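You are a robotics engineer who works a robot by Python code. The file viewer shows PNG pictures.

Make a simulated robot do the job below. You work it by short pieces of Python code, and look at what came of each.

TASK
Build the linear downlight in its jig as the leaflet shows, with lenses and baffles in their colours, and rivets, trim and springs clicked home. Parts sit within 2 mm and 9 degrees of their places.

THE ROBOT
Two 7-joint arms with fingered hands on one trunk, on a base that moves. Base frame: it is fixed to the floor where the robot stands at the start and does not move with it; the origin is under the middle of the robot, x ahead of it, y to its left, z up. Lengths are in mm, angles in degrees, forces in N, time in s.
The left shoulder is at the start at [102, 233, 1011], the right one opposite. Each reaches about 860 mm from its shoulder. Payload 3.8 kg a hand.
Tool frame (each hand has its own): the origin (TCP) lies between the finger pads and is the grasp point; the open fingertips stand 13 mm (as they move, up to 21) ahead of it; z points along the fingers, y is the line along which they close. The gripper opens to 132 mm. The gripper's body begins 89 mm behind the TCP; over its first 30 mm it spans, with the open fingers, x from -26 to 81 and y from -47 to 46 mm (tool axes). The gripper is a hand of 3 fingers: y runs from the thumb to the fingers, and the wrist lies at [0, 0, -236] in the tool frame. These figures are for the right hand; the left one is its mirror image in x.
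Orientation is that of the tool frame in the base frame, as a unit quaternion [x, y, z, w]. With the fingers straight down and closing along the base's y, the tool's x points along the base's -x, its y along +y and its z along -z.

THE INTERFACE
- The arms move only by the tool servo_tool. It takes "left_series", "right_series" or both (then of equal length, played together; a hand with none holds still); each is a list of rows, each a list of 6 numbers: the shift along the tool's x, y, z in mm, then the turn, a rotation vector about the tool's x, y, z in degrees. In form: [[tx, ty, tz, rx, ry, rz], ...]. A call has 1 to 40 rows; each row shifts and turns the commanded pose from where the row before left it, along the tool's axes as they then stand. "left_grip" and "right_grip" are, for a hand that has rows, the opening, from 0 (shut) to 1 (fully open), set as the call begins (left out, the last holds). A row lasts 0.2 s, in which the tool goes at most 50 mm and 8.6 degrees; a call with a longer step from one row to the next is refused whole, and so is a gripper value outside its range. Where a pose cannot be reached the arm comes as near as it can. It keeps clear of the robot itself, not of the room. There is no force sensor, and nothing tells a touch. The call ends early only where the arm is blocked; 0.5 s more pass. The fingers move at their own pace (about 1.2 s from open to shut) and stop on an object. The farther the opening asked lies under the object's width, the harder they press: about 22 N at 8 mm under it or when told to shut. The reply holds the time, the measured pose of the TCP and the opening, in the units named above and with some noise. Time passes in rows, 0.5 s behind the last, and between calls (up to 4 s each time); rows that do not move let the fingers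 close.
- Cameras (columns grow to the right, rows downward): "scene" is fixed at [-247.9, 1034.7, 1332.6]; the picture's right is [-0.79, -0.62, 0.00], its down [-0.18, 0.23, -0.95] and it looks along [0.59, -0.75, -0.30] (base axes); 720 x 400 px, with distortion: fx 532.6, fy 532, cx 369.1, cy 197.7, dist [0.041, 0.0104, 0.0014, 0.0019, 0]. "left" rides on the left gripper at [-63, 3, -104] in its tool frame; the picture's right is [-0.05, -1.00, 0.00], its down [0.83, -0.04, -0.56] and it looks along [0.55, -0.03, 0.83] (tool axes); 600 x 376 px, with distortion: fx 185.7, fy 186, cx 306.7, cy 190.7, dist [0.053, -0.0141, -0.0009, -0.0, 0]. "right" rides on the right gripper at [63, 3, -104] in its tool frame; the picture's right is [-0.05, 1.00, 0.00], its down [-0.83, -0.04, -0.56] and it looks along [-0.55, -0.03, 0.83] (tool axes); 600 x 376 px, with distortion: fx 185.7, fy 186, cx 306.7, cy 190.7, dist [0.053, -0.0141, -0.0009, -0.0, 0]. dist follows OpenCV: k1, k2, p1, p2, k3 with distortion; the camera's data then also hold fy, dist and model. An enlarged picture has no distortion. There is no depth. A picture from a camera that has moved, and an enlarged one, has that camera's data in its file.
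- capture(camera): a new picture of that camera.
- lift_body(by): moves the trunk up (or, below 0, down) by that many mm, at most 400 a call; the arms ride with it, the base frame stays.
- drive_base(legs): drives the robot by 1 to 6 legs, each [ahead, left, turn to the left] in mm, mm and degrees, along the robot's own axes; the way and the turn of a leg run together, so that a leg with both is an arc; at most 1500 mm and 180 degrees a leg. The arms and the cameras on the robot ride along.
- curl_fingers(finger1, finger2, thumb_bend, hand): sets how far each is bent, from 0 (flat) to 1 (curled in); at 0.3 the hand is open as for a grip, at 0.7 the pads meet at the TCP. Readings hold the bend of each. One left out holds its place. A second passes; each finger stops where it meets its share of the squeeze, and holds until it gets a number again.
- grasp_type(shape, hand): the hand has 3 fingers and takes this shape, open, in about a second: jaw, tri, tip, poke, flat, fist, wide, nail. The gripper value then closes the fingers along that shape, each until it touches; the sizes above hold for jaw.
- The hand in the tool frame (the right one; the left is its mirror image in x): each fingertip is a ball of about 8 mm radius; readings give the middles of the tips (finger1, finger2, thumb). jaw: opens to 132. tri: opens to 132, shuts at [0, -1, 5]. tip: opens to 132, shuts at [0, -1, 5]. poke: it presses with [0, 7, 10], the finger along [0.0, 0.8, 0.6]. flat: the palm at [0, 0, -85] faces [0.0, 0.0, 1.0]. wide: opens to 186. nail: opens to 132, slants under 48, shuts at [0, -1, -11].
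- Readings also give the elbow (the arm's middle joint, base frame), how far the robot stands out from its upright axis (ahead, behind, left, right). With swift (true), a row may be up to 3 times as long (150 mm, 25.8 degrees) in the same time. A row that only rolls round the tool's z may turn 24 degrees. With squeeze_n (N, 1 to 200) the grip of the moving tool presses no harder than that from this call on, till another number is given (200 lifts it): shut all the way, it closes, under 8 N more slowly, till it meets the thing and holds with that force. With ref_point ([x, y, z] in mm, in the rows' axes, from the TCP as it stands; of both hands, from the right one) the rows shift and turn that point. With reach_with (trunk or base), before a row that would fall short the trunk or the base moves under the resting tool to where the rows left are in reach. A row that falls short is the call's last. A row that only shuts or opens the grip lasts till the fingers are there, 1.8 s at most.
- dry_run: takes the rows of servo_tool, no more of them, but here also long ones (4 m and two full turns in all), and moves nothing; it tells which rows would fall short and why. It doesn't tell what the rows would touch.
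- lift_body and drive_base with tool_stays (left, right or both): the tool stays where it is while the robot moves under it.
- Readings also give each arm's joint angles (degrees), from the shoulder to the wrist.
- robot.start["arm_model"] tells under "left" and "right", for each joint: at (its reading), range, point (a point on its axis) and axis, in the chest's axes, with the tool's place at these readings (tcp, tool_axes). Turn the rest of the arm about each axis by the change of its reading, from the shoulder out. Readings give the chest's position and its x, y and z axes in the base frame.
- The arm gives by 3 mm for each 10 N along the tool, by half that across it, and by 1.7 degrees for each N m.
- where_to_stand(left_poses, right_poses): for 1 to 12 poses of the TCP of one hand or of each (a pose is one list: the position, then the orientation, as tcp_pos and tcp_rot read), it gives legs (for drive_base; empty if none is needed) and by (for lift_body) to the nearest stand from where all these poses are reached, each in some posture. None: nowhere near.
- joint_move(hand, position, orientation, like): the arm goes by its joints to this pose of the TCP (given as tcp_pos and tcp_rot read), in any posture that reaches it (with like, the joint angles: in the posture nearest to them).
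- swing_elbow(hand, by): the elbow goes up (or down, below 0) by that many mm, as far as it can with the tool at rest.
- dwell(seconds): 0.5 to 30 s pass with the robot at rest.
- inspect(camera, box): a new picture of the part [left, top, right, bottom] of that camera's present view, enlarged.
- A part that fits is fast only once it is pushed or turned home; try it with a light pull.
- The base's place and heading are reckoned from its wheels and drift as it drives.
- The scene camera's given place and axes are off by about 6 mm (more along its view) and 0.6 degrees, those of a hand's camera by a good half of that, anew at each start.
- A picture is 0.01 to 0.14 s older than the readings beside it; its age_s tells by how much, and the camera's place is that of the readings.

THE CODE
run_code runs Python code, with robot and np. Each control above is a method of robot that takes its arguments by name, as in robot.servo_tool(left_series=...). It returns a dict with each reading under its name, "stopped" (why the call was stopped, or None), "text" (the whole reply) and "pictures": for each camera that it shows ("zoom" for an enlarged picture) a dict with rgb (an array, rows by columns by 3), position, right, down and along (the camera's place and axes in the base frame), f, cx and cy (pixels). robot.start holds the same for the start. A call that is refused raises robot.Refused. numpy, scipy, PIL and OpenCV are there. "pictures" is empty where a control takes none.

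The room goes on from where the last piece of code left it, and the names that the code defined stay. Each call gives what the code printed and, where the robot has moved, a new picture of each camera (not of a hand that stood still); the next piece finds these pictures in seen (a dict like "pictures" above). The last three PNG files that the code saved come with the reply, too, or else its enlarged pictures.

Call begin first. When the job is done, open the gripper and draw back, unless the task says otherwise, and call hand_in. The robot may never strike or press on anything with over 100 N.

Request:
begin()

```text
The code runs in /workdir/runs/start0.
time: 0.0
left_tcp_pos: [502.4, 67.7, 1015.1]
left_tcp_rot: [0.0, 1.0, -0.001, 0.0]
left_finger_gap: 131.9
left_shape: jaw
left_bend: [0.3, 0.3, 0.3]
left_fingertips: [[-12.2, 73.9, 5.3], [12.1, 74.0, 5.3], [-0.2, -74.2, 3.7]]
left_joint angles: [135.0, 49.3, -58.4, 85.6, -73.3, 115.2, -17.1]
left_elbow: [398.4, 311.8, 1115.6]
right_tcp_pos: [323.6, -297.1, 1042.1]
right_tcp_rot: [0.0, 1.0, 0.0, 0.0]
right_finger_gap: 132.0
right_shape: jaw
right_bend: [0.3, 0.3, 0.3]
right_fingertips: [[11.7, 73.6, 5.0], [-11.9, 74.4, 5.1], [-0.2, -74.7, 4.0]]
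right_joint angles: [54.4, 130.5, 15.9, 116.7, -38.7, 102.1, 135.8]
right_elbow: [112.3, -487.1, 1194.2]
trunk travel left (down, up): [-300.0, 182.0]
robot x, y, heading: [1.2, -1.3, -0.1]
stands out: [590.0, 289.0, 386.0, 569.0]
chest position: [55.0, 0.3, 1001.9]
chest axes: [[0.8433, 0.0, -0.5375], [0.0, 1.0, 0.0], [0.5375, 0.0, 0.8433]]
at 0 s; pictures: scene, right, left
```

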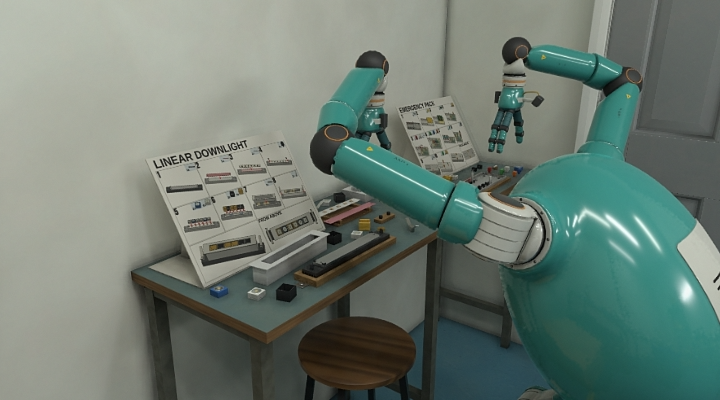

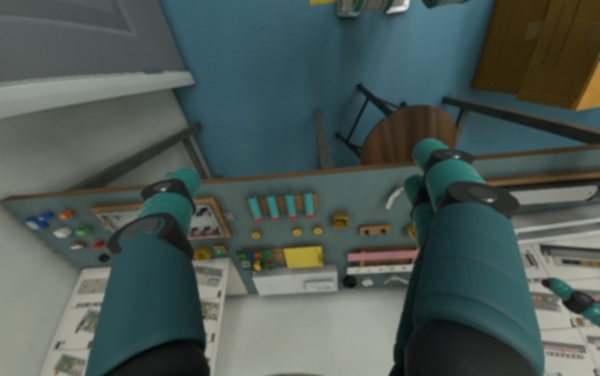

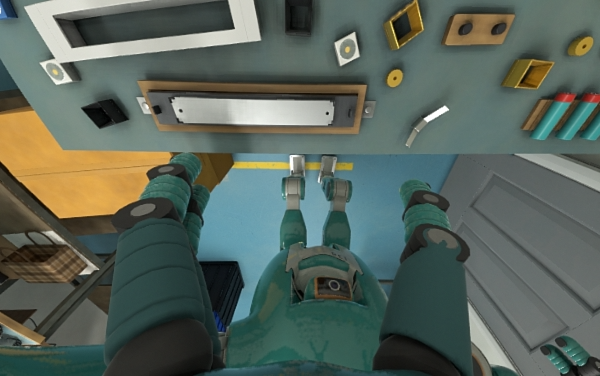

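```python
print(robot.start.keys())
print(robot.start['arm_model'])
r=robot.inspect(camera='scene', box=[140,130,330,290])
print(r['text'])
for k,v in r['pictures']['zoom'].items():
    if k!='rgb': print(k,v)
print(r['pictures']['zoom']['rgb'].shape)
```

```text
dict_keys(['stopped', 'text', 'time', 'left_tcp_pos', 'left_tcp_rot', 'left_finger_gap', 'left_shape', 'left_bend', 'left_fingertips', 'left_joint angles', 'left_elbow', 'right_tcp_pos', 'right_tcp_rot', 'right_finger_gap', 'right_shape', 'right_bend', 'right_fingertips', 'right_joint angles', 'right_elbow', 'trunk travel left (down, up)', 'robot x, y, heading', 'stands out', 'chest position', 'chest axes', 'pictures', 'arm_model'])
{'left': {'at': [134.95, 49.29, -58.37, 85.57, -73.29, 115.16, -17.11], 'range': [[-66.0, 170.0], [-23.0, 147.0], [-147.0, 147.0], [2.0, 144.0], [-164.0, 164.0], [-115.0, 115.0], [-172.0, 172.0]], 'point': [[20.0, 173.9, 0.0], [34.4, 232.6, 33.3], [92.4, 264.6, 103.7], [226.2, 312.8, 281.4], [243.7, 242.3, 349.7], [242.9, 67.2, 451.2], [272.5, 67.2, 404.9]], 'axis': [[0.0, -0.9553, -0.2955], [-0.7065, -0.2091, 0.6761], [-0.5995, -0.3307, -0.7288], [0.7988, -0.3045, -0.5189], [0.0038, 0.865, -0.5018], [0.8059, 0.2944, 0.5137], [-0.5375, 0.0, 0.8432]], 'slides': [False, False, False, False, False, False, False], 'tcp': [369.9, 67.2, 251.9], 'tool_axes': [[-0.8432, -0.0003, -0.5375], [-0.0002, 1.0, -0.0002], [0.5375, 0.0, -0.8432]]}, 'right': {'at': [54.36, 130.5, 15.95, 116.7, -38.72, 102.08, 135.84], 'range': [[-66.0, 170.0], [-23.0, 147.0], [-147.0, 147.0], [2.0, 144.0], [-164.0, 164.0], [-115.0, 115.0], [-172.0, 172.0]], 'point': [[20.0, -173.9, 0.0], [36.6, -240.4, 8.1], [5.5, -318.7, 55.7], [-56.6, -490.1, 191.9], [-16.4, -439.6, 268.0], [77.1, -297.7, 377.8], [106.6, -297.7, 331.5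]], 'axis': [[0.0, -0.9553, 0.2955], [-0.5828, -0.2402, -0.7764], [-0.3216, -0.8092, 0.4917], [-0.8777, 0.4496, 0.1658], [0.4619, 0.7015, 0.5428], [-0.6049, 0.6967, -0.3856], [0.5376, 0.0002, -0.8432]], 'slides': [False, False, False, False, False, False, False], 'tcp': [204.1, -297.6, 178.6], 'tool_axes': [[-0.8432, 0.0, -0.5376], [-0.0001, 1.0, 0.0001], [0.5376, 0.0002, -0.8432]]}}
2.49 times; it has an f, cx and cy of its own
position [-247.9 1034.7 1332.6]
right [-0.7853 -0.6191  0.    ]
down [-0.1843  0.2338 -0.9547]
along [ 0.591  -0.7497 -0.2977]
f 1326.2
cx 692.3
cy 168.7
age_s 0.11
(399, 720, 3)
at 0 s; pictures: 002_zoom.png
```

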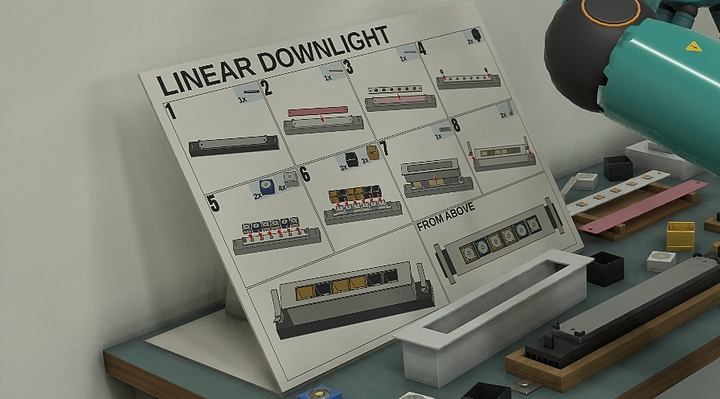

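```python
from PIL import Image
import cv2
def zoom(cam, box, name=None):
    r=robot.inspect(camera=cam, box=box)
    p=r['pictures']['zoom']
    if name: Image.fromarray(p['rgb']).save(name)
    return p
a=zoom('scene',[150,150,270,217],'z1.png')
a=zoom('scene',[200,135,320,202],'z2.png')
a=zoom('scene',[160,185,280,252],'z3.png')
```

```text
at 0 s; pictures: z1.png, z2.png, z3.png
```

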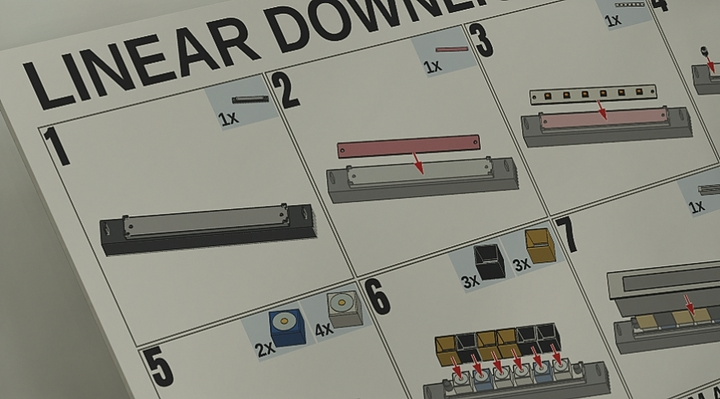

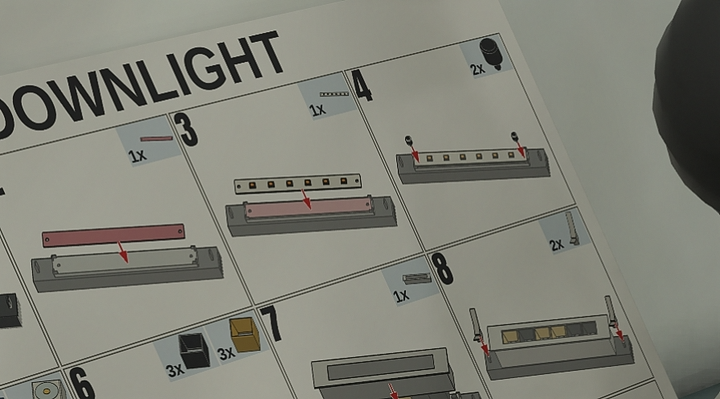

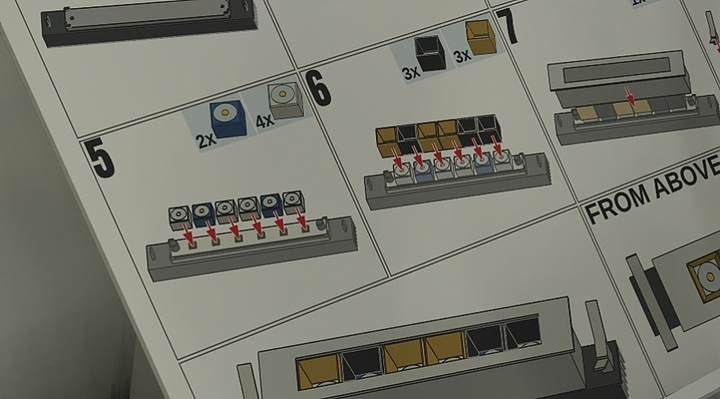

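```python
a=zoom('scene',[225,190,345,257],'z1.png')
a=zoom('scene',[180,225,300,292],'z2.png')
a=zoom('scene',[300,180,420,247],'z3.png')
```

```text
at 0 s; pictures: z1.png, z2.png, z3.png
```

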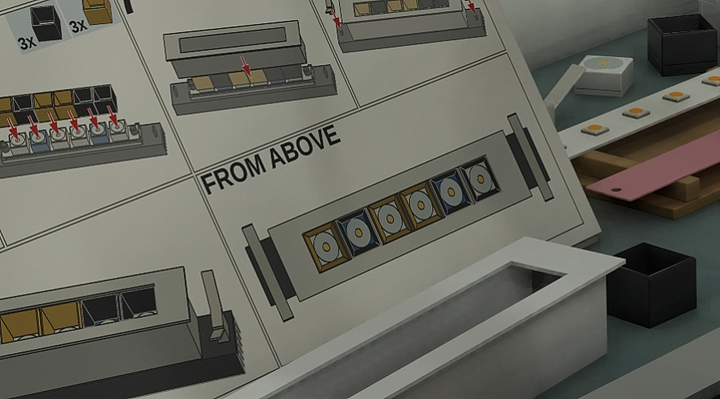

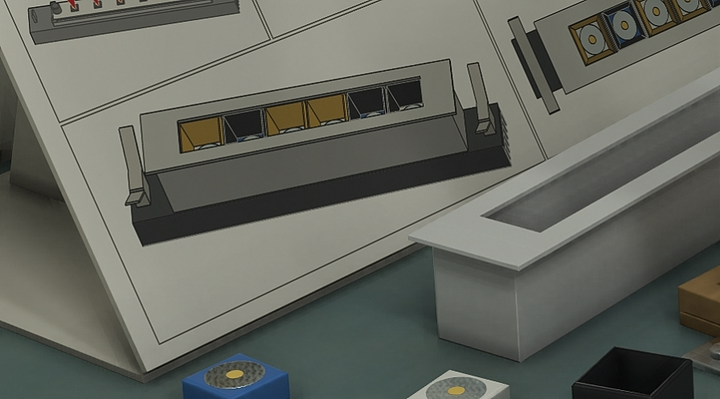

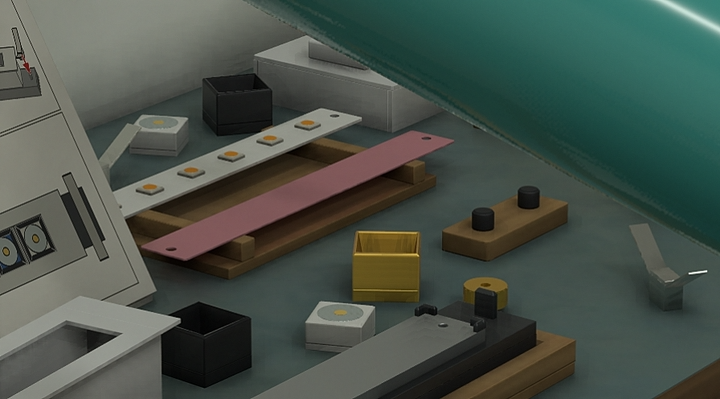

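```python
import numpy as np, cv2, pickle
from scipy.spatial.transform import Rotation as Rot
from PIL import Image, ImageDraw
np.set_printoptions(precision=2, suppress=True, linewidth=160)
ST={'r':robot.start}
def upd(r):
    ST['r']=r
    return r
def pose(h, r=None):
    r=r or ST['r']
    return np.array(r[h+'_tcp_pos'],float), Rot.from_quat(r[h+'_tcp_rot'])
def ray(p,u,v):
    f=p['f']; fy=p.get('fy',f)
    if 'dist' in p and p['dist'] is not None:
        K=np.array([[f,0,p['cx']],[0,fy,p['cy']],[0,0,1]],float)
        xy=cv2.undistortPoints(np.array([[[u,v]]],float),K,np.array(p['dist'],float))[0,0]
    else:
        xy=np.array([(u-p['cx'])/f,(v-p['cy'])/fy])
    d=xy[0]*np.array(p['right'])+xy[1]*np.array(p['down'])+np.array(p['along'])
    return np.array(p['position'],float), d/np.linalg.norm(d)
def onz(p,u,v,z):
    o,d=ray(p,u,v); return o+d*(z-o[2])/d[2]
def proj(p,P):
    P=np.atleast_2d(np.array(P,float))-np.array(p['position'])
    M=np.array([p['right'],p['down'],p['along']],float)
    c=P@np.linalg.inv(M)
    x=c[:,0]/c[:,2]; y=c[:,1]/c[:,2]
    if 'dist' in p and p['dist'] is not None:
        k1,k2,p1,p2,k3=p['dist']; r2=x*x+y*y
        s=1+k1*r2+k2*r2*r2+k3*r2**3
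        x,y=x*s+2*p1*x*y+p2*(r2+2*x*x), y*s+p1*(r2+2*y*y)+2*p2*x*y
    return np.stack([p['cx']+p['f']*x,p['cy']+p.get('fy',p['f'])*y],1)
def tri(obs):
    A=np.zeros((3,3));b=np.zeros(3);rs=[]
    for p,u,v in obs:
        o,d=ray(p,u,v);M=np.eye(3)-np.outer(d,d);A+=M;b+=M@o;rs.append((o,M))
    X=np.linalg.solve(A,b)
    return X,[float(np.linalg.norm(M@(X-o))) for o,M in rs]
for c in ['scene','left','right']:
    p=robot.start['pictures'][c]
    print(c,{k:v for k,v in p.items() if k!='rgb'})
a=zoom('left',[0,0,300,188],'z1.png')
b=zoom('left',[300,0,600,188],'z2.png')
print(a['rgb'].shape,{k:v for k,v in a.items() if k!='rgb'})
```

```text
scene {'position': array([-247.9, 1034.7, 1332.6]), 'right': array([-0.79, -0.62,  0.  ]), 'down': array([-0.18,  0.23, -0.95]), 'along': array([ 0.59, -0.75, -0.3 ]), 'f': 532.6, 'cx': 369.1, 'cy': 197.7, 'fy': 532.0, 'dist': array([0.04, 0.01, 0.  , 0.  , 0.  ]), 'model': 'radial', 'age_s': 0.11}
left {'position': array([ 565.2,   70.2, 1117.6]), 'right': array([ 0.05, -1.  ,  0.  ]), 'down': array([-0.83, -0.04,  0.55]), 'along': array([-0.55, -0.03, -0.83]), 'f': 185.7, 'cx': 306.7, 'cy': 190.7, 'fy': 186.0, 'dist': array([ 0.05, -0.01, -0.  , -0.  ,  0.  ]), 'model': 'radial', 'age_s': 0.1}
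right {'position': array([ 260. , -294. , 1145.9]), 'right': array([0.05, 1.  , 0.  ]), 'down': array([ 0.83, -0.04,  0.56]), 'along': array([ 0.55, -0.03, -0.83]), 'f': 185.7, 'cx': 306.7, 'cy': 190.7, 'fy': 186.0, 'dist': array([ 0.05, -0.01, -0.  , -0.  ,  0.  ]), 'model': 'radial', 'age_s': 0.1}
(377, 600, 3) {'position': array([ 565.2,   70.2, 1117.6]), 'right': array([ 0.05, -1.  ,  0.  ]), 'down': array([-0.83, -0.04,  0.55]), 'along': array([-0.55, -0.03, -0.83]), 'f': 371.7, 'cx': 612.8, 'cy': 380.0, 'age_s': 0.1}
at 0 s; pictures: z1.png, z2.png
```

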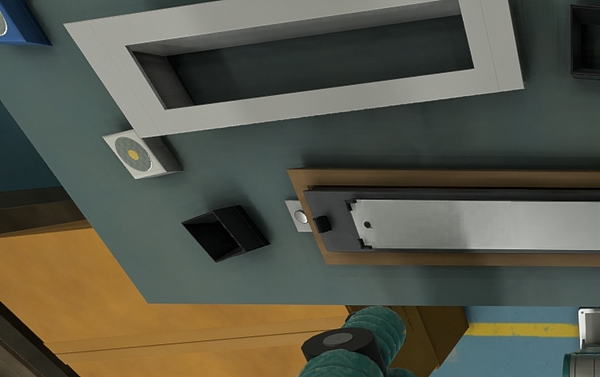

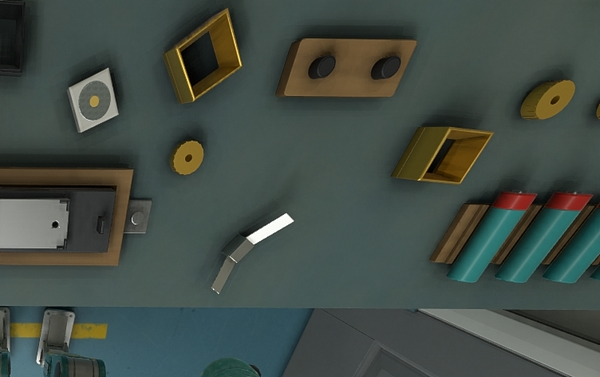

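```python
S1=zoom('scene',[200,235,320,302],'z1.png')
S2=zoom('scene',[280,215,400,282],'z2.png')
L0=zoom('left',[110,60,260,154],'z3.png')
```

```text
at 0 s; pictures: z1.png, z2.png, z3.png
```

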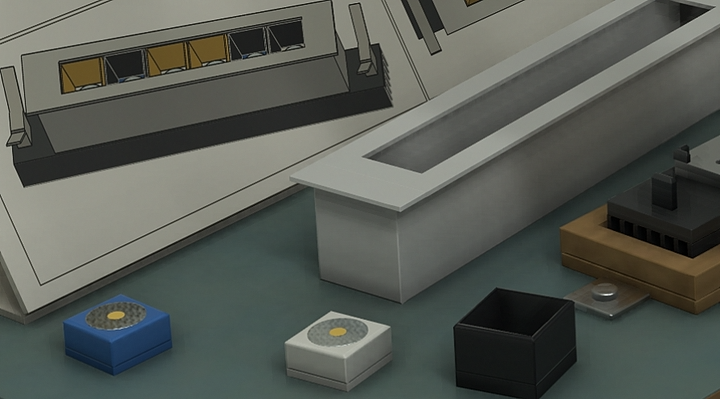

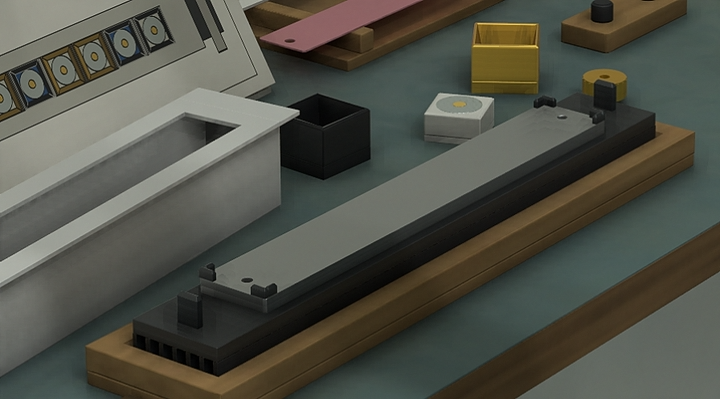

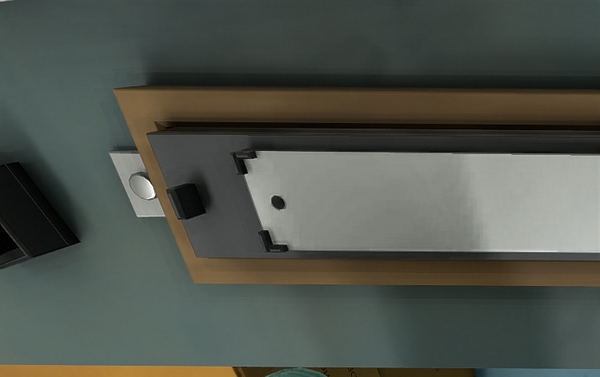

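```python
print(tri([(S2,247,280),(L0,278,202)]))
print(tri([(S1,604,290),(L0,141,186)]))
print(tri([(S1,339,332),(a,133,155)]))
print(tri([(S2,459,104),(b,94,101)]))
print(tri([(S2,562,117),(b,55,224)]))
```

```text
(array([506.77, 242.15, 841.58]), [5.173812070420981, 5.173812070420935])
(array([503.75, 307.91, 814.82]), [5.323694856839439, 5.323694856839683])
(array([539.25, 400.41, 822.87]), [5.4862329190024175, 5.48623291900238])
(array([585.01,  24.23, 828.86]), [4.202410326139352, 4.2024103261392955])
(array([515.35,  41.5 , 845.25]), [3.3386249767685006, 3.3386249767687888])
at 0 s; pictures: none, as the robot has not moved
```

```python
R1=zoom('right',[300,190,450,300],'z1.png')
R2=zoom('right',[200,180,350,300],'z2.png')
R3=zoom('right',[450,140,600,330],'z3.png')
```

```text
at 0 s; pictures: z1.png, z2.png, z3.png
```

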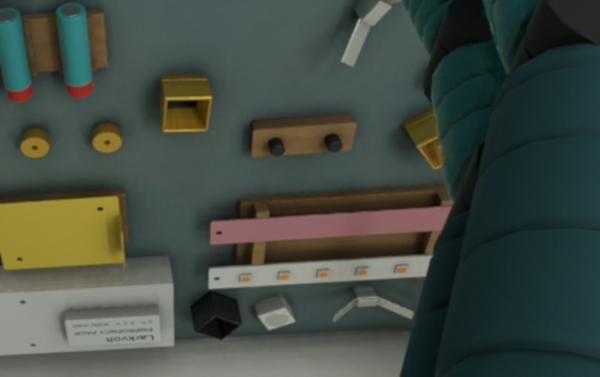

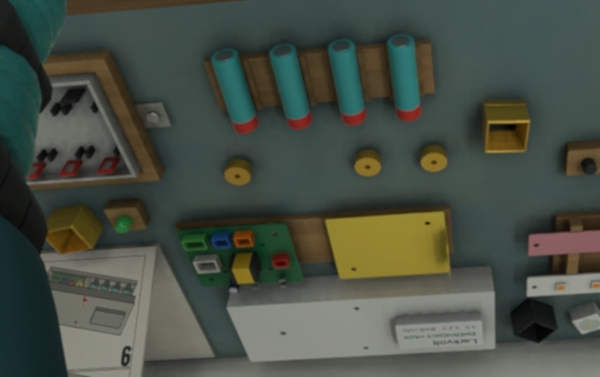

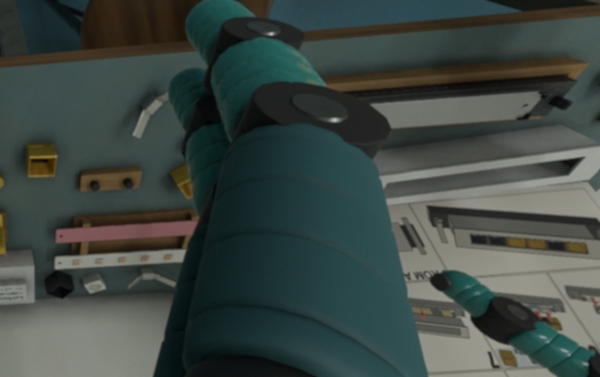

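```python
def mkrows(p0,R0,p1,R1,step=40,ang=7,nmin=1):
    p0=np.array(p0,float);p1=np.array(p1,float)
    rv=(R0.inv()*R1).as_rotvec()
    n=max(nmin,int(np.ceil(np.linalg.norm(p1-p0)/step-1e-9)),int(np.ceil(np.degrees(np.linalg.norm(rv))/ang-1e-9)))
    rows=[]
    for i in range(n):
        Ri=R0*Rot.from_rotvec(rv*i/n)
        rows.append([float(x) for x in list(Ri.inv().apply((p1-p0)/n))+list(np.degrees(rv/n))])
    return rows
def Rdown(yaw=0,tiltx=0,tilty=0):
    # fingers down, closing axis along base y turned by yaw about base z; tilts about tool x / y
    return Rot.from_euler('z',yaw,degrees=True)*Rot.from_quat([0,1,0,0])*Rot.from_euler('xy',[tiltx,tilty],degrees=True)
def status(h,r=None):
    r=r or ST['r']
    p,R=pose(h,r)
    d=(R*Rot.from_quat([0,1,0,0]).inv()).as_euler('xyz',degrees=True)
    print(h,'pos',p,'rpy',d,'gap',r[h+'_finger_gap'],'q',r[h+'_joint angles'],'elbow',r[h+'_elbow'],'stopped',r['stopped'])
def servo(h,rows,grip=None,**kw):
    args={h+'_series':rows}
    if grip is not None: args[h+'_grip']=float(grip)
    args.update(kw)
    r=upd(robot.servo_tool(**args))
    if r['stopped']: print('STOPPED:',r['stopped'])
    return r
def move(h,p1,R1=None,step=40,ang=7,grip=None,quiet=False,**kw):
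    p0,R0=pose(h)
    if R1 is None: R1=R0
    rows=mkrows(p0,R0,p1,R1,step,ang)
    for i in range(0,len(rows),40):
        r=servo(h,rows[i:i+40],grip,**kw)
        if r['stopped']: break
    if not quiet: status(h)
    return r
def dry(h,p1,R1=None):
    p0,R0=pose(h)
    if R1 is None: R1=R0
    rows=mkrows(p0,R0,p1,R1,100,20)
    r=robot.dry_run(**{h+'_series':rows})
    print(r['text'])
for i in range(3):
    r=robot.capture(camera='left'); print(r['text']); print(r['pictures']['left']['position'])
sc=robot.start['pictures']['scene']
print(onz(sc,205,288,812),onz(sc,131,271,812),onz(sc,268,336,812),onz(sc,326,230,812))
print(robot.start['pictures']['left']['position'])
```

```text
taken
[ 565.2   70.2 1117.6]
taken
[ 565.2   70.2 1117.6]
taken
[ 565.2   70.2 1117.6]
[660.82 444.52 812.  ] [864.65 495.75 812.  ] [413.41 487.91 812.  ] [693.9   31.35 812.  ]
[ 565.2   70.2 1117.6]
at 0 s; pictures: none, as the robot has not moved
```

```python
dry('left',[610,0,1010],Rdown(0,0,-33))
r=move('left',[610,0,1010],Rdown(0,0,-33))
print(r['text'])
```

```text
every row is in reach
left fingertips at the last pose, as now bent (base frame): [[623.0, 74.0, 1013.0], [603.0, 74.0, 1000.0], [612.0, -75.0, 1007.0]]
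left pos [ 610.    -2.  1010.5] rpy [ -0.04 -32.99   0.13] gap 131.9 q [144.0, 44.8, -77.1, 88.2, -97.8, 90.6, -15.2] elbow [388.0, 276.4, 1149.6] stopped None
time: 1.5
left_tcp_pos: [610.0, -2.0, 1010.5]
left_tcp_rot: [-0.001, 0.959, 0.0, 0.284]
left_finger_gap: 131.9
left_shape: jaw
left_bend: [0.3, 0.3, 0.3]
left_fingertips: [[-12.2, 73.9, 5.3], [12.1, 74.0, 5.3], [-0.2, -74.2, 3.7]]
left_joint angles: [144.0, 44.8, -77.1, 88.2, -97.8, 90.6, -15.2]
left_elbow: [388.0, 276.4, 1149.6]
right_tcp_pos: [323.6, -297.1, 1042.1]
right_tcp_rot: [0.0, 1.0, 0.0, 0.0]
right_finger_gap: 132.0
right_shape: jaw
right_bend: [0.3, 0.3, 0.3]
right_fingertips: [[11.7, 73.6, 5.0], [-11.9, 74.4, 5.1], [-0.2, -74.7, 4.0]]
right_joint angles: [54.3, 130.5, 16.0, 116.7, -38.7, 102.1, 135.8]
right_elbow: [112.3, -487.1, 1194.2]
left joints allow a turn about the tool's z of: [150.0, -190.0]
trunk travel left (down, up): [-300.0, 182.0]
robot x, y, heading: [1.2, -1.3, -0.1]
stands out: [634.0, 289.0, 338.0, 569.0]
chest position: [55.0, 0.3, 1001.9]
chest axes: [[0.8432, 0.0, -0.5376], [0.0, 1.0, 0.0], [0.5376, 0.0, 0.8432]]
at 2 s; pictures: scene, left
```

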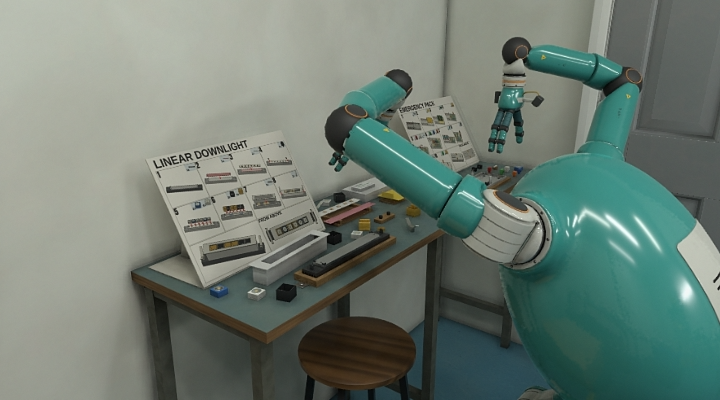

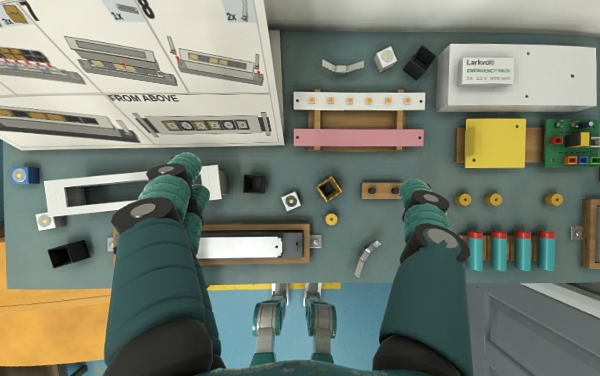

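```python
VIEWS={}
def snap(cam,box=None,name=None):
    if box is None:
        p=dict(robot.capture(camera=cam)['pictures'][cam])
    else:
        p=dict(robot.inspect(camera=cam,box=[int(round(x)) for x in box])['pictures']['zoom'])
    p['cam']=cam
    if cam!='scene':
        p['tp'],p['tR']=pose(cam)
    if name: Image.fromarray(p['rgb']).save(name)
    return p
def tiles(cam,box=(0,0,600,376),zf=3):
    W,H=(720,400) if cam=='scene' else (600,376)
    w=W/zf;h=H/zf
    nx=max(1,int(np.ceil((box[2]-box[0]-w)/(w*0.9)))+1);ny=max(1,int(np.ceil((box[3]-box[1]-h)/(h*0.9)))+1)
    out=[]
    for y in np.linspace(box[1],max(box[1],box[3]-h),ny):
        for x in np.linspace(box[0],max(box[0],box[2]-w),nx):
            x=min(x,W-w);y=min(y,H-h)
            out.append(snap(cam,[x,y,x+w,y+h]))
    return out
def ortho(pics,z,xr,yr,res=2,grid=50,name=None,gain=1.0,marks=None):
    if isinstance(pics,dict): pics=[pics]
    xs=np.arange(xr[1],xr[0],-1/res);ys=np.arange(yr[1],yr[0],-1/res)
    X,Y=np.meshgrid(xs,ys,indexing='ij')
    P=np.stack([X.ravel(),Y.ravel(),np.full(X.size,z)],1)
    out=np.zeros(X.shape+(3,),np.float32);W=np.zeros(X.shape,np.float32)
    for p in pics:
        uv=proj(p,P).astype(np.float32)
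        u=uv[:,0].reshape(X.shape);v=uv[:,1].reshape(X.shape)
        h,w=p['rgb'].shape[:2]
        wt=np.clip(np.minimum(np.minimum(u,w-1-u),np.minimum(v,h-1-v)),0,20)
        wt*=(((P-p['position'])@p['along'])>0).reshape(X.shape)
        im=cv2.remap(p['rgb'],u,v,cv2.INTER_CUBIC)
        out+=im*wt[...,None];W+=wt
    out=out/np.maximum(W,1e-6)[...,None]
    raw=np.clip(out,0,255).astype(np.uint8)
    if gain!=1.0: out=255*(np.clip(out,0,255)/255)**(1/gain)
    im=Image.fromarray(np.clip(out,0,255).astype(np.uint8))
    d=ImageDraw.Draw(im,'RGBA')
    if grid:
        for x in np.arange(np.ceil(xr[0]/grid)*grid,xr[1],grid):
            r_=(xr[1]-x)*res; d.line([(0,r_),(im.size[0],r_)],fill=(255,255,0,70)); d.text((2,r_),'%g'%x,fill=(255,255,0,255))
        for y in np.arange(np.ceil(yr[0]/grid)*grid,yr[1],grid):
            c=(yr[1]-y)*res; d.line([(c,0),(c,im.size[1])],fill=(255,255,0,70)); d.text((c+2,2),'%g'%y,fill=(255,255,0,255))
    for m in (marks or []):
        c=(yr[1]-m[1])*res; r_=(xr[1]-m[0])*res
        d.line([(c-6,r_),(c+6,r_)],fill=(255,0,0,255)); d.line([(c,r_-6),(c,r_+6)],fill=(255,0,0,255))
    if name: im.save(name)
    return raw
VIEWS['A']=tiles('left',(0,0,600,290),3)
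print(len(VIEWS['A']))
ortho(VIEWS['A'],812,(430,900),(-100,480),2,name='o1.png')
ortho(VIEWS['A'],812,(430,900),(-520,60),2,name='o2.png')
x=snap('left',[310,30,440,112],'z1.png')
```

```text
12
at 2 s; pictures: o1.png, o2.png, z1.png
```

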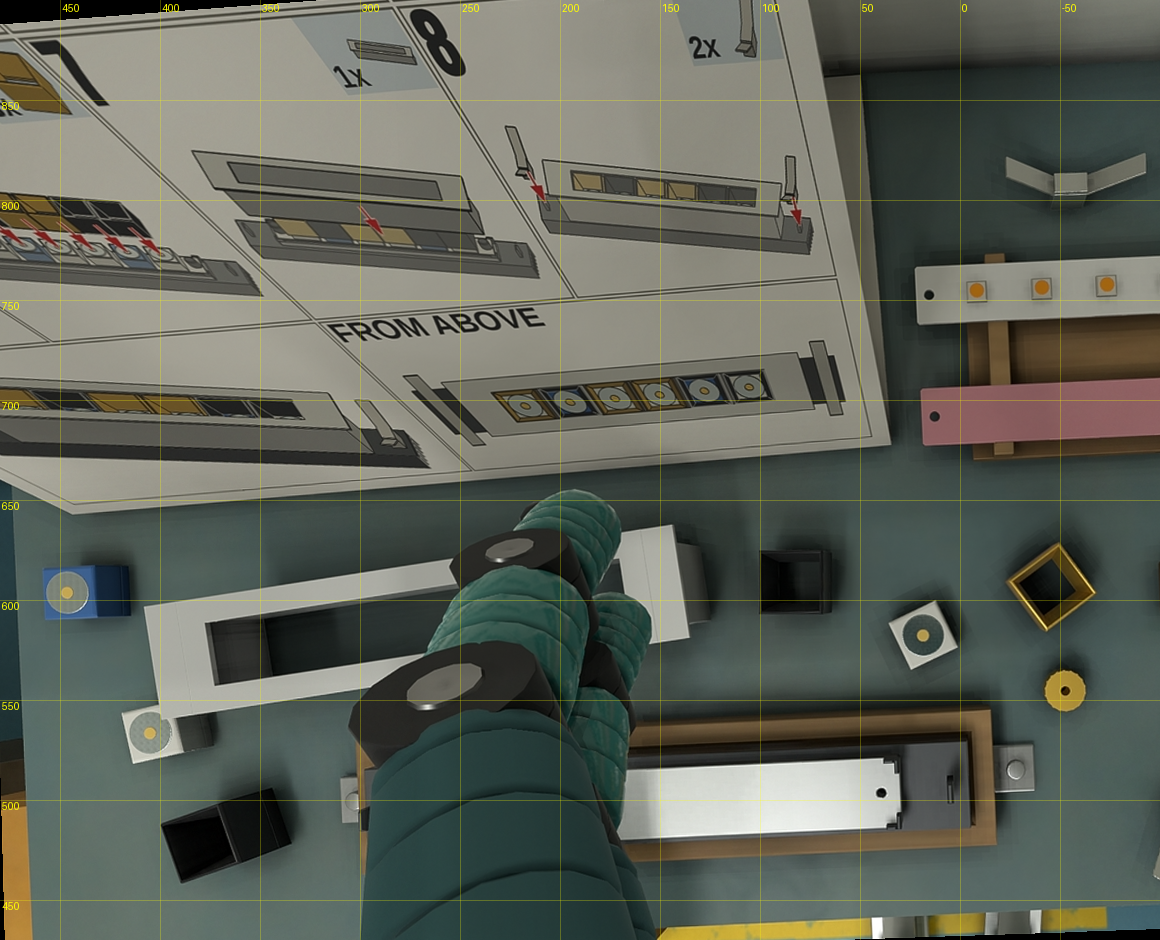

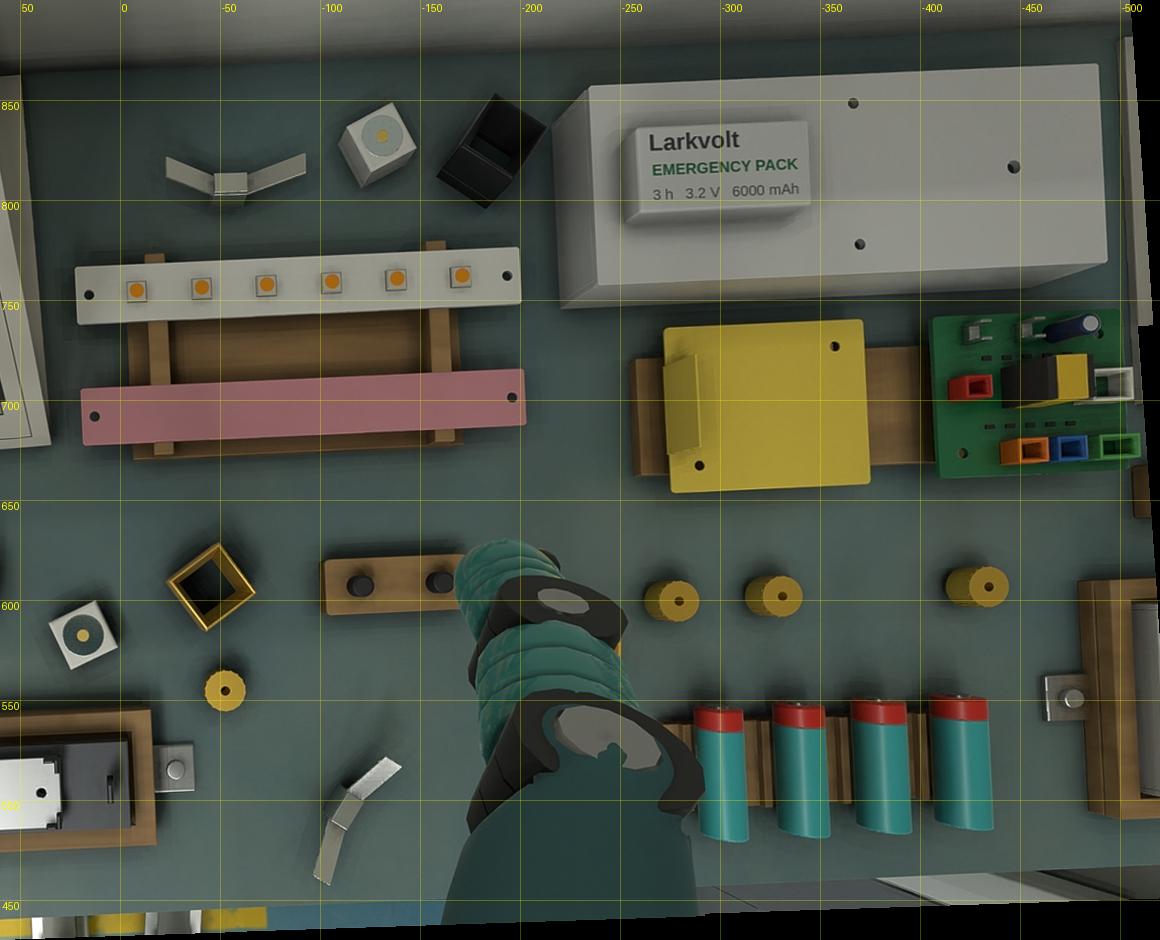

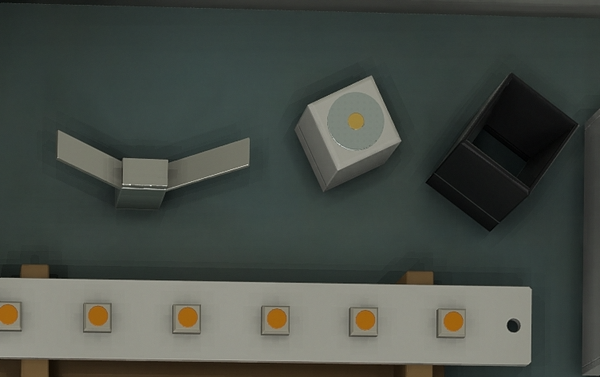

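```python
VIEWS['R0']=tiles('right',(0,170,300,376),4)
ortho(VIEWS['R0'],812,(420,900),(-1100,-400),1.6,name='o1.png',gain=1.3)
x=snap('scene',[440,130,560,197],'z1.png')
```

```text
at 2 s; pictures: o1.png, z1.png
```

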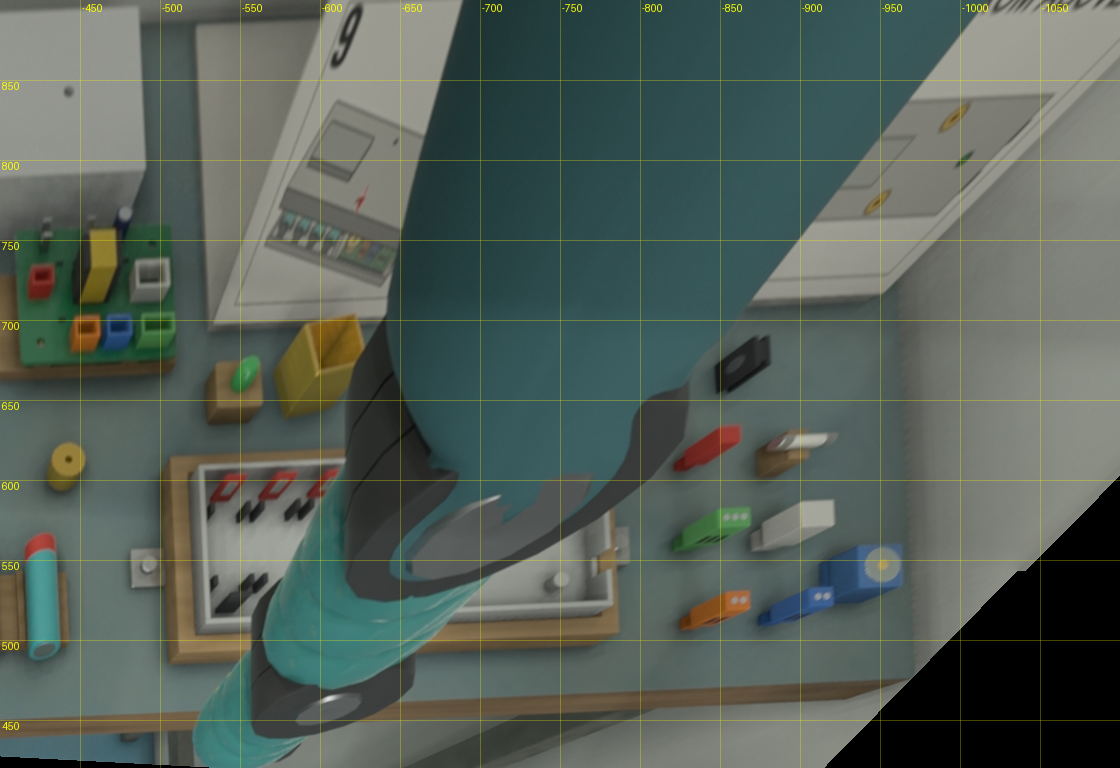

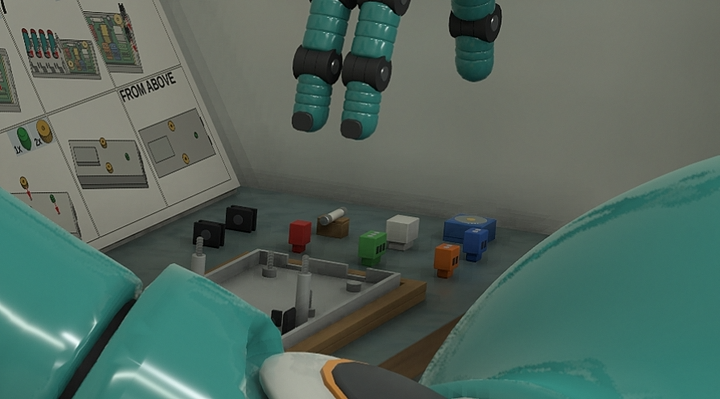

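```python
dry('right',[430,-620,1030],Rdown(0))
r=move('right',[430,-620,1030],Rdown(0))
VIEWS['R1']=tiles('right',(120,120,480,300),4)
ortho(VIEWS['R1'],812,(420,900),(-1000,-400),1.8,name='o1.png',gain=1.3)
```

```text
every row is in reach
right fingertips at the last pose, as now bent (base frame): [[418.0, -546.0, 1026.0], [442.0, -546.0, 1026.0], [430.0, -695.0, 1027.0]]
right pos [ 430.1 -623.7 1030.6] rpy [0.23 0.11 0.11] gap 132.0 q [19.6, 130.6, 3.4, 49.3, -53.0, 104.5, 65.8] elbow [179.0, -486.8, 1175.5] stopped None
at 4 s; pictures: scene, right, o1.png
```

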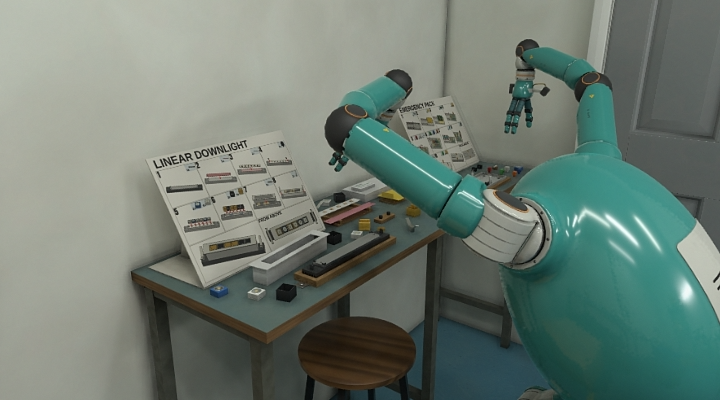

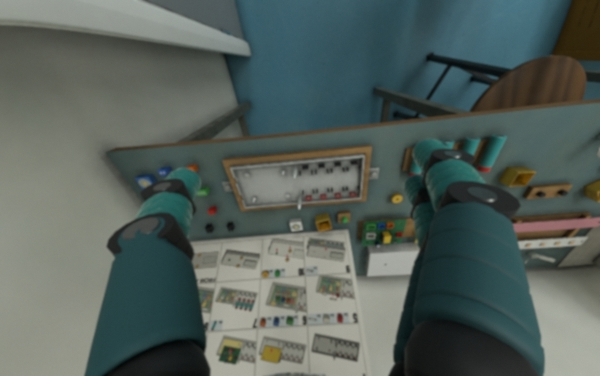

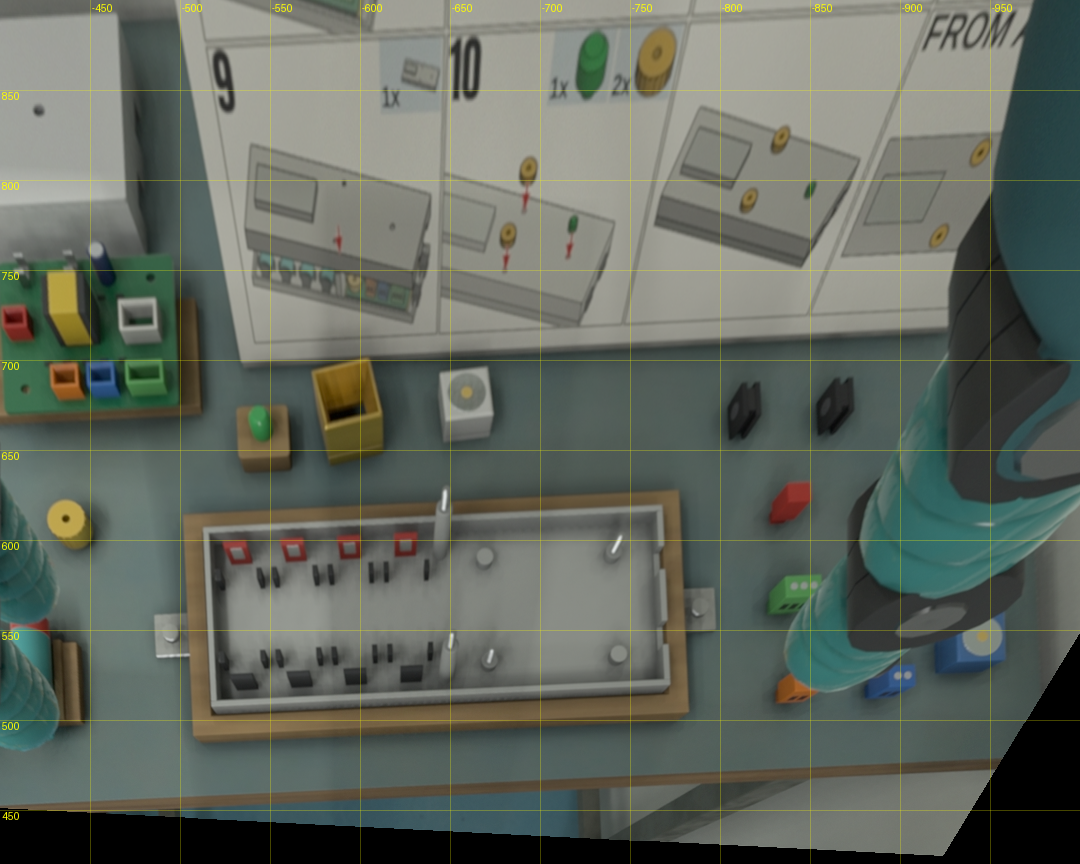

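```python
sp=robot.start['pictures']
print('stool',tri([(sp['scene'],356,346),(sp['right'],412,147)]))
print('feet',onz(sp['left'],297,157,50),onz(sp['left'],328,157,50), onz(sp['left'],260,164,0))
print('leg', onz(sp['right'],317,112,0), onz(sp['right'],197,125,0),onz(sp['right'],360,86,0))
q=[0,1,0,0]
def P(p,R): return [float(x) for x in list(p)+list(R.as_quat())]
for nm,ps in [('jig',[P([505,20,860],Rdown(90)),P([505,280,860],Rdown(90))]),
  ('back',[P([822,-128,825],Rdown(0)),P([755,-88,835],Rdown(90))]),
  ('all',[P([822,-128,825],Rdown(0)),P([755,-88,835],Rdown(90)),P([505,20,860],Rdown(90)),P([505,280,860],Rdown(90)),P([604,425,825],Rdown(0))])]:
    r=robot.where_to_stand(left_poses=ps); print(nm,r['text'])
r=robot.where_to_stand(right_poses=[P([540,-932,825],Rdown(-90)),P([668,-657,825],Rdown(0))]); print(r['text'])
x=snap('scene',[270,250,720,400],'z1.png')
x=snap('left',[200,250,400,376],'z2.png')
x=snap('right',[300,0,600,188],'z3.png')
```

```text
stool (array([537.19,  69.95, 516.73]), [19.56213493437577, 19.56213493437557])
feet [100.6  105.52  50.  ] [110.36 -84.85  50.  ] [ 16.34 348.69   0.  ]
leg [ 485.21 -245.32    0.  ] [ 525.21 -954.47    0.  ] [371.33 -14.57   0.  ]
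jig legs: []
by: 0.0
back legs: [[150.0, -225.0, 0.0], [0.0, 0.0, -30.0]]
by: 0.0
all legs: [[150.0, -225.0, 0.0], [0.0, 0.0, -15.0]]
by: 0.0
legs: [[150.0, -300.0, 0.0]]
by: 0.0
at 4 s; pictures: scene, z1.png, z2.png, z3.png
```

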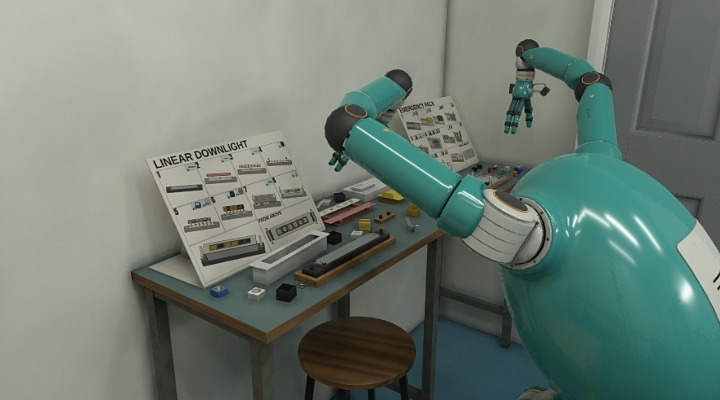

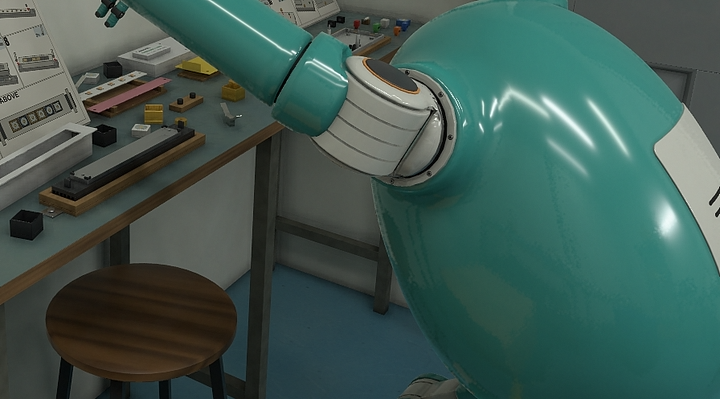

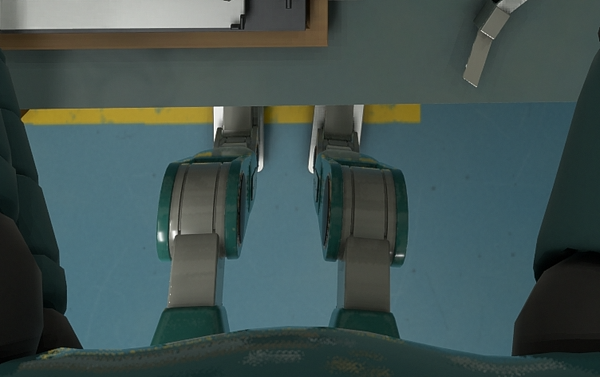

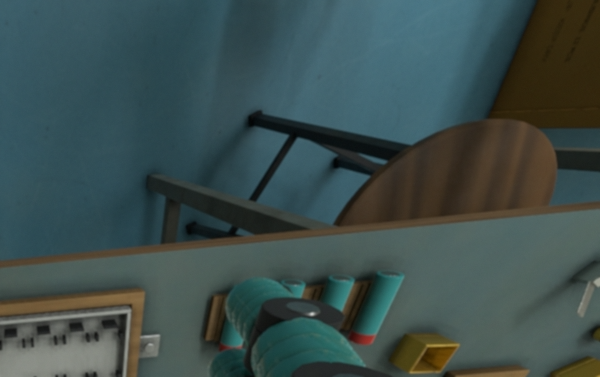

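```python
CAMP={'left':np.array([-63,3,-104.]),'right':np.array([63,3,-104.])}
def fullcam(cam):
    return snap(cam)
def zoomat(cam,P,zf=6,full=None,name=None):
    full=full or snap(cam)
    W,H=(720,400) if cam=='scene' else (600,376)
    if (np.array(P)-full['position'])@full['along']<20: return None
    q=dict(full); 
    u,v=proj(q,P)[0]
    if not(4<u<W-4 and 4<v<H-4): return None
    w=W/zf;h=H/zf
    x=np.clip(u-w/2,0,W-w);y=np.clip(v-h/2,0,H-h)
    return snap(cam,[x,y,x+w,y+h],name)
def finddot(p,P,rad=9,res=8,dbg=None):
    P=np.array(P,float)
    im=ortho(p,P[2],(P[0]-rad,P[0]+rad),(P[1]-rad,P[1]+rad),res,grid=0).astype(np.float32)
    s=(im[...,0]-im[...,2])/(im[...,0]+im[...,2]+20)
    if s.max()<0.2: return None
    s=cv2.GaussianBlur(s,(0,0),1)
    th=0.5*(np.percentile(s,99)+np.median(s))
    n,lab,st,cen=cv2.connectedComponentsWithStats((s>th).astype(np.uint8))
    best=None
    for i in range(1,n):
        A=st[i,4]/res**2
        x,y,w,h=st[i,:4]
        if x==0 or y==0 or x+w>=s.shape[1] or y+h>=s.shape[0]: continue
        if 12<A<60 and 0.75<w/h<1.33 and A*res**2/(w*h)>0.7:
            d=np.hypot(cen[i][0]-rad*res,cen[i][1]-rad*res)
            if best is None or d<best[0]: best=(d,i,A)
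    if dbg is not None: dbg.append(im.astype(np.uint8))
    if best is None: return None
    c=cen[best[1]]
    X=np.array([P[0]+rad-c[1]/res,P[1]+rad-c[0]/res,P[2]])
    return proj(p,X)[0],X,best[2]
cA=VIEWS['A'][0]['position']
def lift(x,y,z,c=cA,z0=812):
    P=np.array([x,y,z0]); return c+(P-c)*(z-c[2])/(z0-c[2])
FEAT={'W2':lift(582,18.5,828),'W3':lift(832,-131,828),'W1':lift(534,406,828),'B1':lift(604,447,828),
      'L1':lift(755,-8,835),'L3':lift(757.5,-73,835),'L6':lift(762,-171,835)}
OBS=[]
def observe(cam,tag,feats=None):
    full=snap(cam); out=[]
    for k,P in FEAT.items():
        if feats and k not in feats: continue
        p=zoomat(cam,P,6,full)
        if p is None: continue
        f=finddot(p,P)
        if f is None: continue
        q={kk:vv for kk,vv in p.items() if kk!='rgb'}
        OBS.append((cam,tag,k,q,f[0])); out.append((k,np.round(f[1]-P,1)[:2].tolist(),round(f[2],1)))
    print(tag,out)
observe('left','c0')
r=move('right',[330,-330,1042],Rdown(0))
for i,(p,R) in enumerate([([560,100,980],Rdown(0,0,-33)),([600,250,980],Rdown(0,0,-15)),([560,120,980],Rdown(60,0,-10))]):
    move('left',p,R); observe('left','c%d'%(i+1))
```

```text
c0 [('W2', [0.2, 0.5], np.float64(27.9)), ('W3', [-0.2, 0.2], np.float64(24.3)), ('W1', [-0.6, -0.1], np.float64(25.5)), ('B1', [-0.4, 0.3], np.float64(25.8)), ('L1', [-0.3, 0.1], np.float64(33.9)), ('L3', [0.2, -0.1], np.float64(33.6)), ('L6', [-0.0, 0.4], np.float64(33.6))]
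right pos [ 328.5 -327.6 1040. ] rpy [-0.46 -0.12 -0.11] gap 132.0 q [62.7, 136.6, 0.4, 115.6, -38.5, 98.9, 125.3] elbow [82.1, -479.9, 1210.4] stopped None
left pos [560.  102.1 979.2] rpy [  0.09 -33.13   0.09] gap 131.9 q [138.5, 65.1, -74.5, 113.5, -97.3, 90.2, -10.8] elbow [360.4, 387.9, 1133.0] stopped None
c1 [('W2', [-1.7, 5.3], np.float64(24.8)), ('W1', [-1.5, 1.0], np.float64(25.6)), ('B1', [-1.8, 1.1], np.float64(24.9))]
left pos [600.9 249.6 981.5] rpy [  0.03 -15.06  -0.24] gap 131.9 q [135.5, 75.8, -75.8, 89.7, -81.9, 95.2, -45.4] elbow [324.4, 439.0, 1120.9] stopped None
c2 []
left pos [559.2 119.5 978.8] rpy [  0.06 -10.23  59.97] gap 131.9 q [145.0, 54.0, -84.9, 83.0, -74.0, 103.5, 29.7] elbow [375.7, 326.8, 1157.0] stopped None
c3 [('W2', [0.3, 3.3], np.float64(25.6)), ('W3', [-1.3, 3.3], np.float64(24.2)), ('L1', [-1.4, 3.8], np.float64(33.9)), ('L3', [-1.0, 3.9], np.float64(33.5)), ('L6', [-1.2, 4.5], np.float64(33.5))]
at 11 s; pictures: scene, right, left, 095_zoom.png, 096_zoom.png, 097_zoom.png
```

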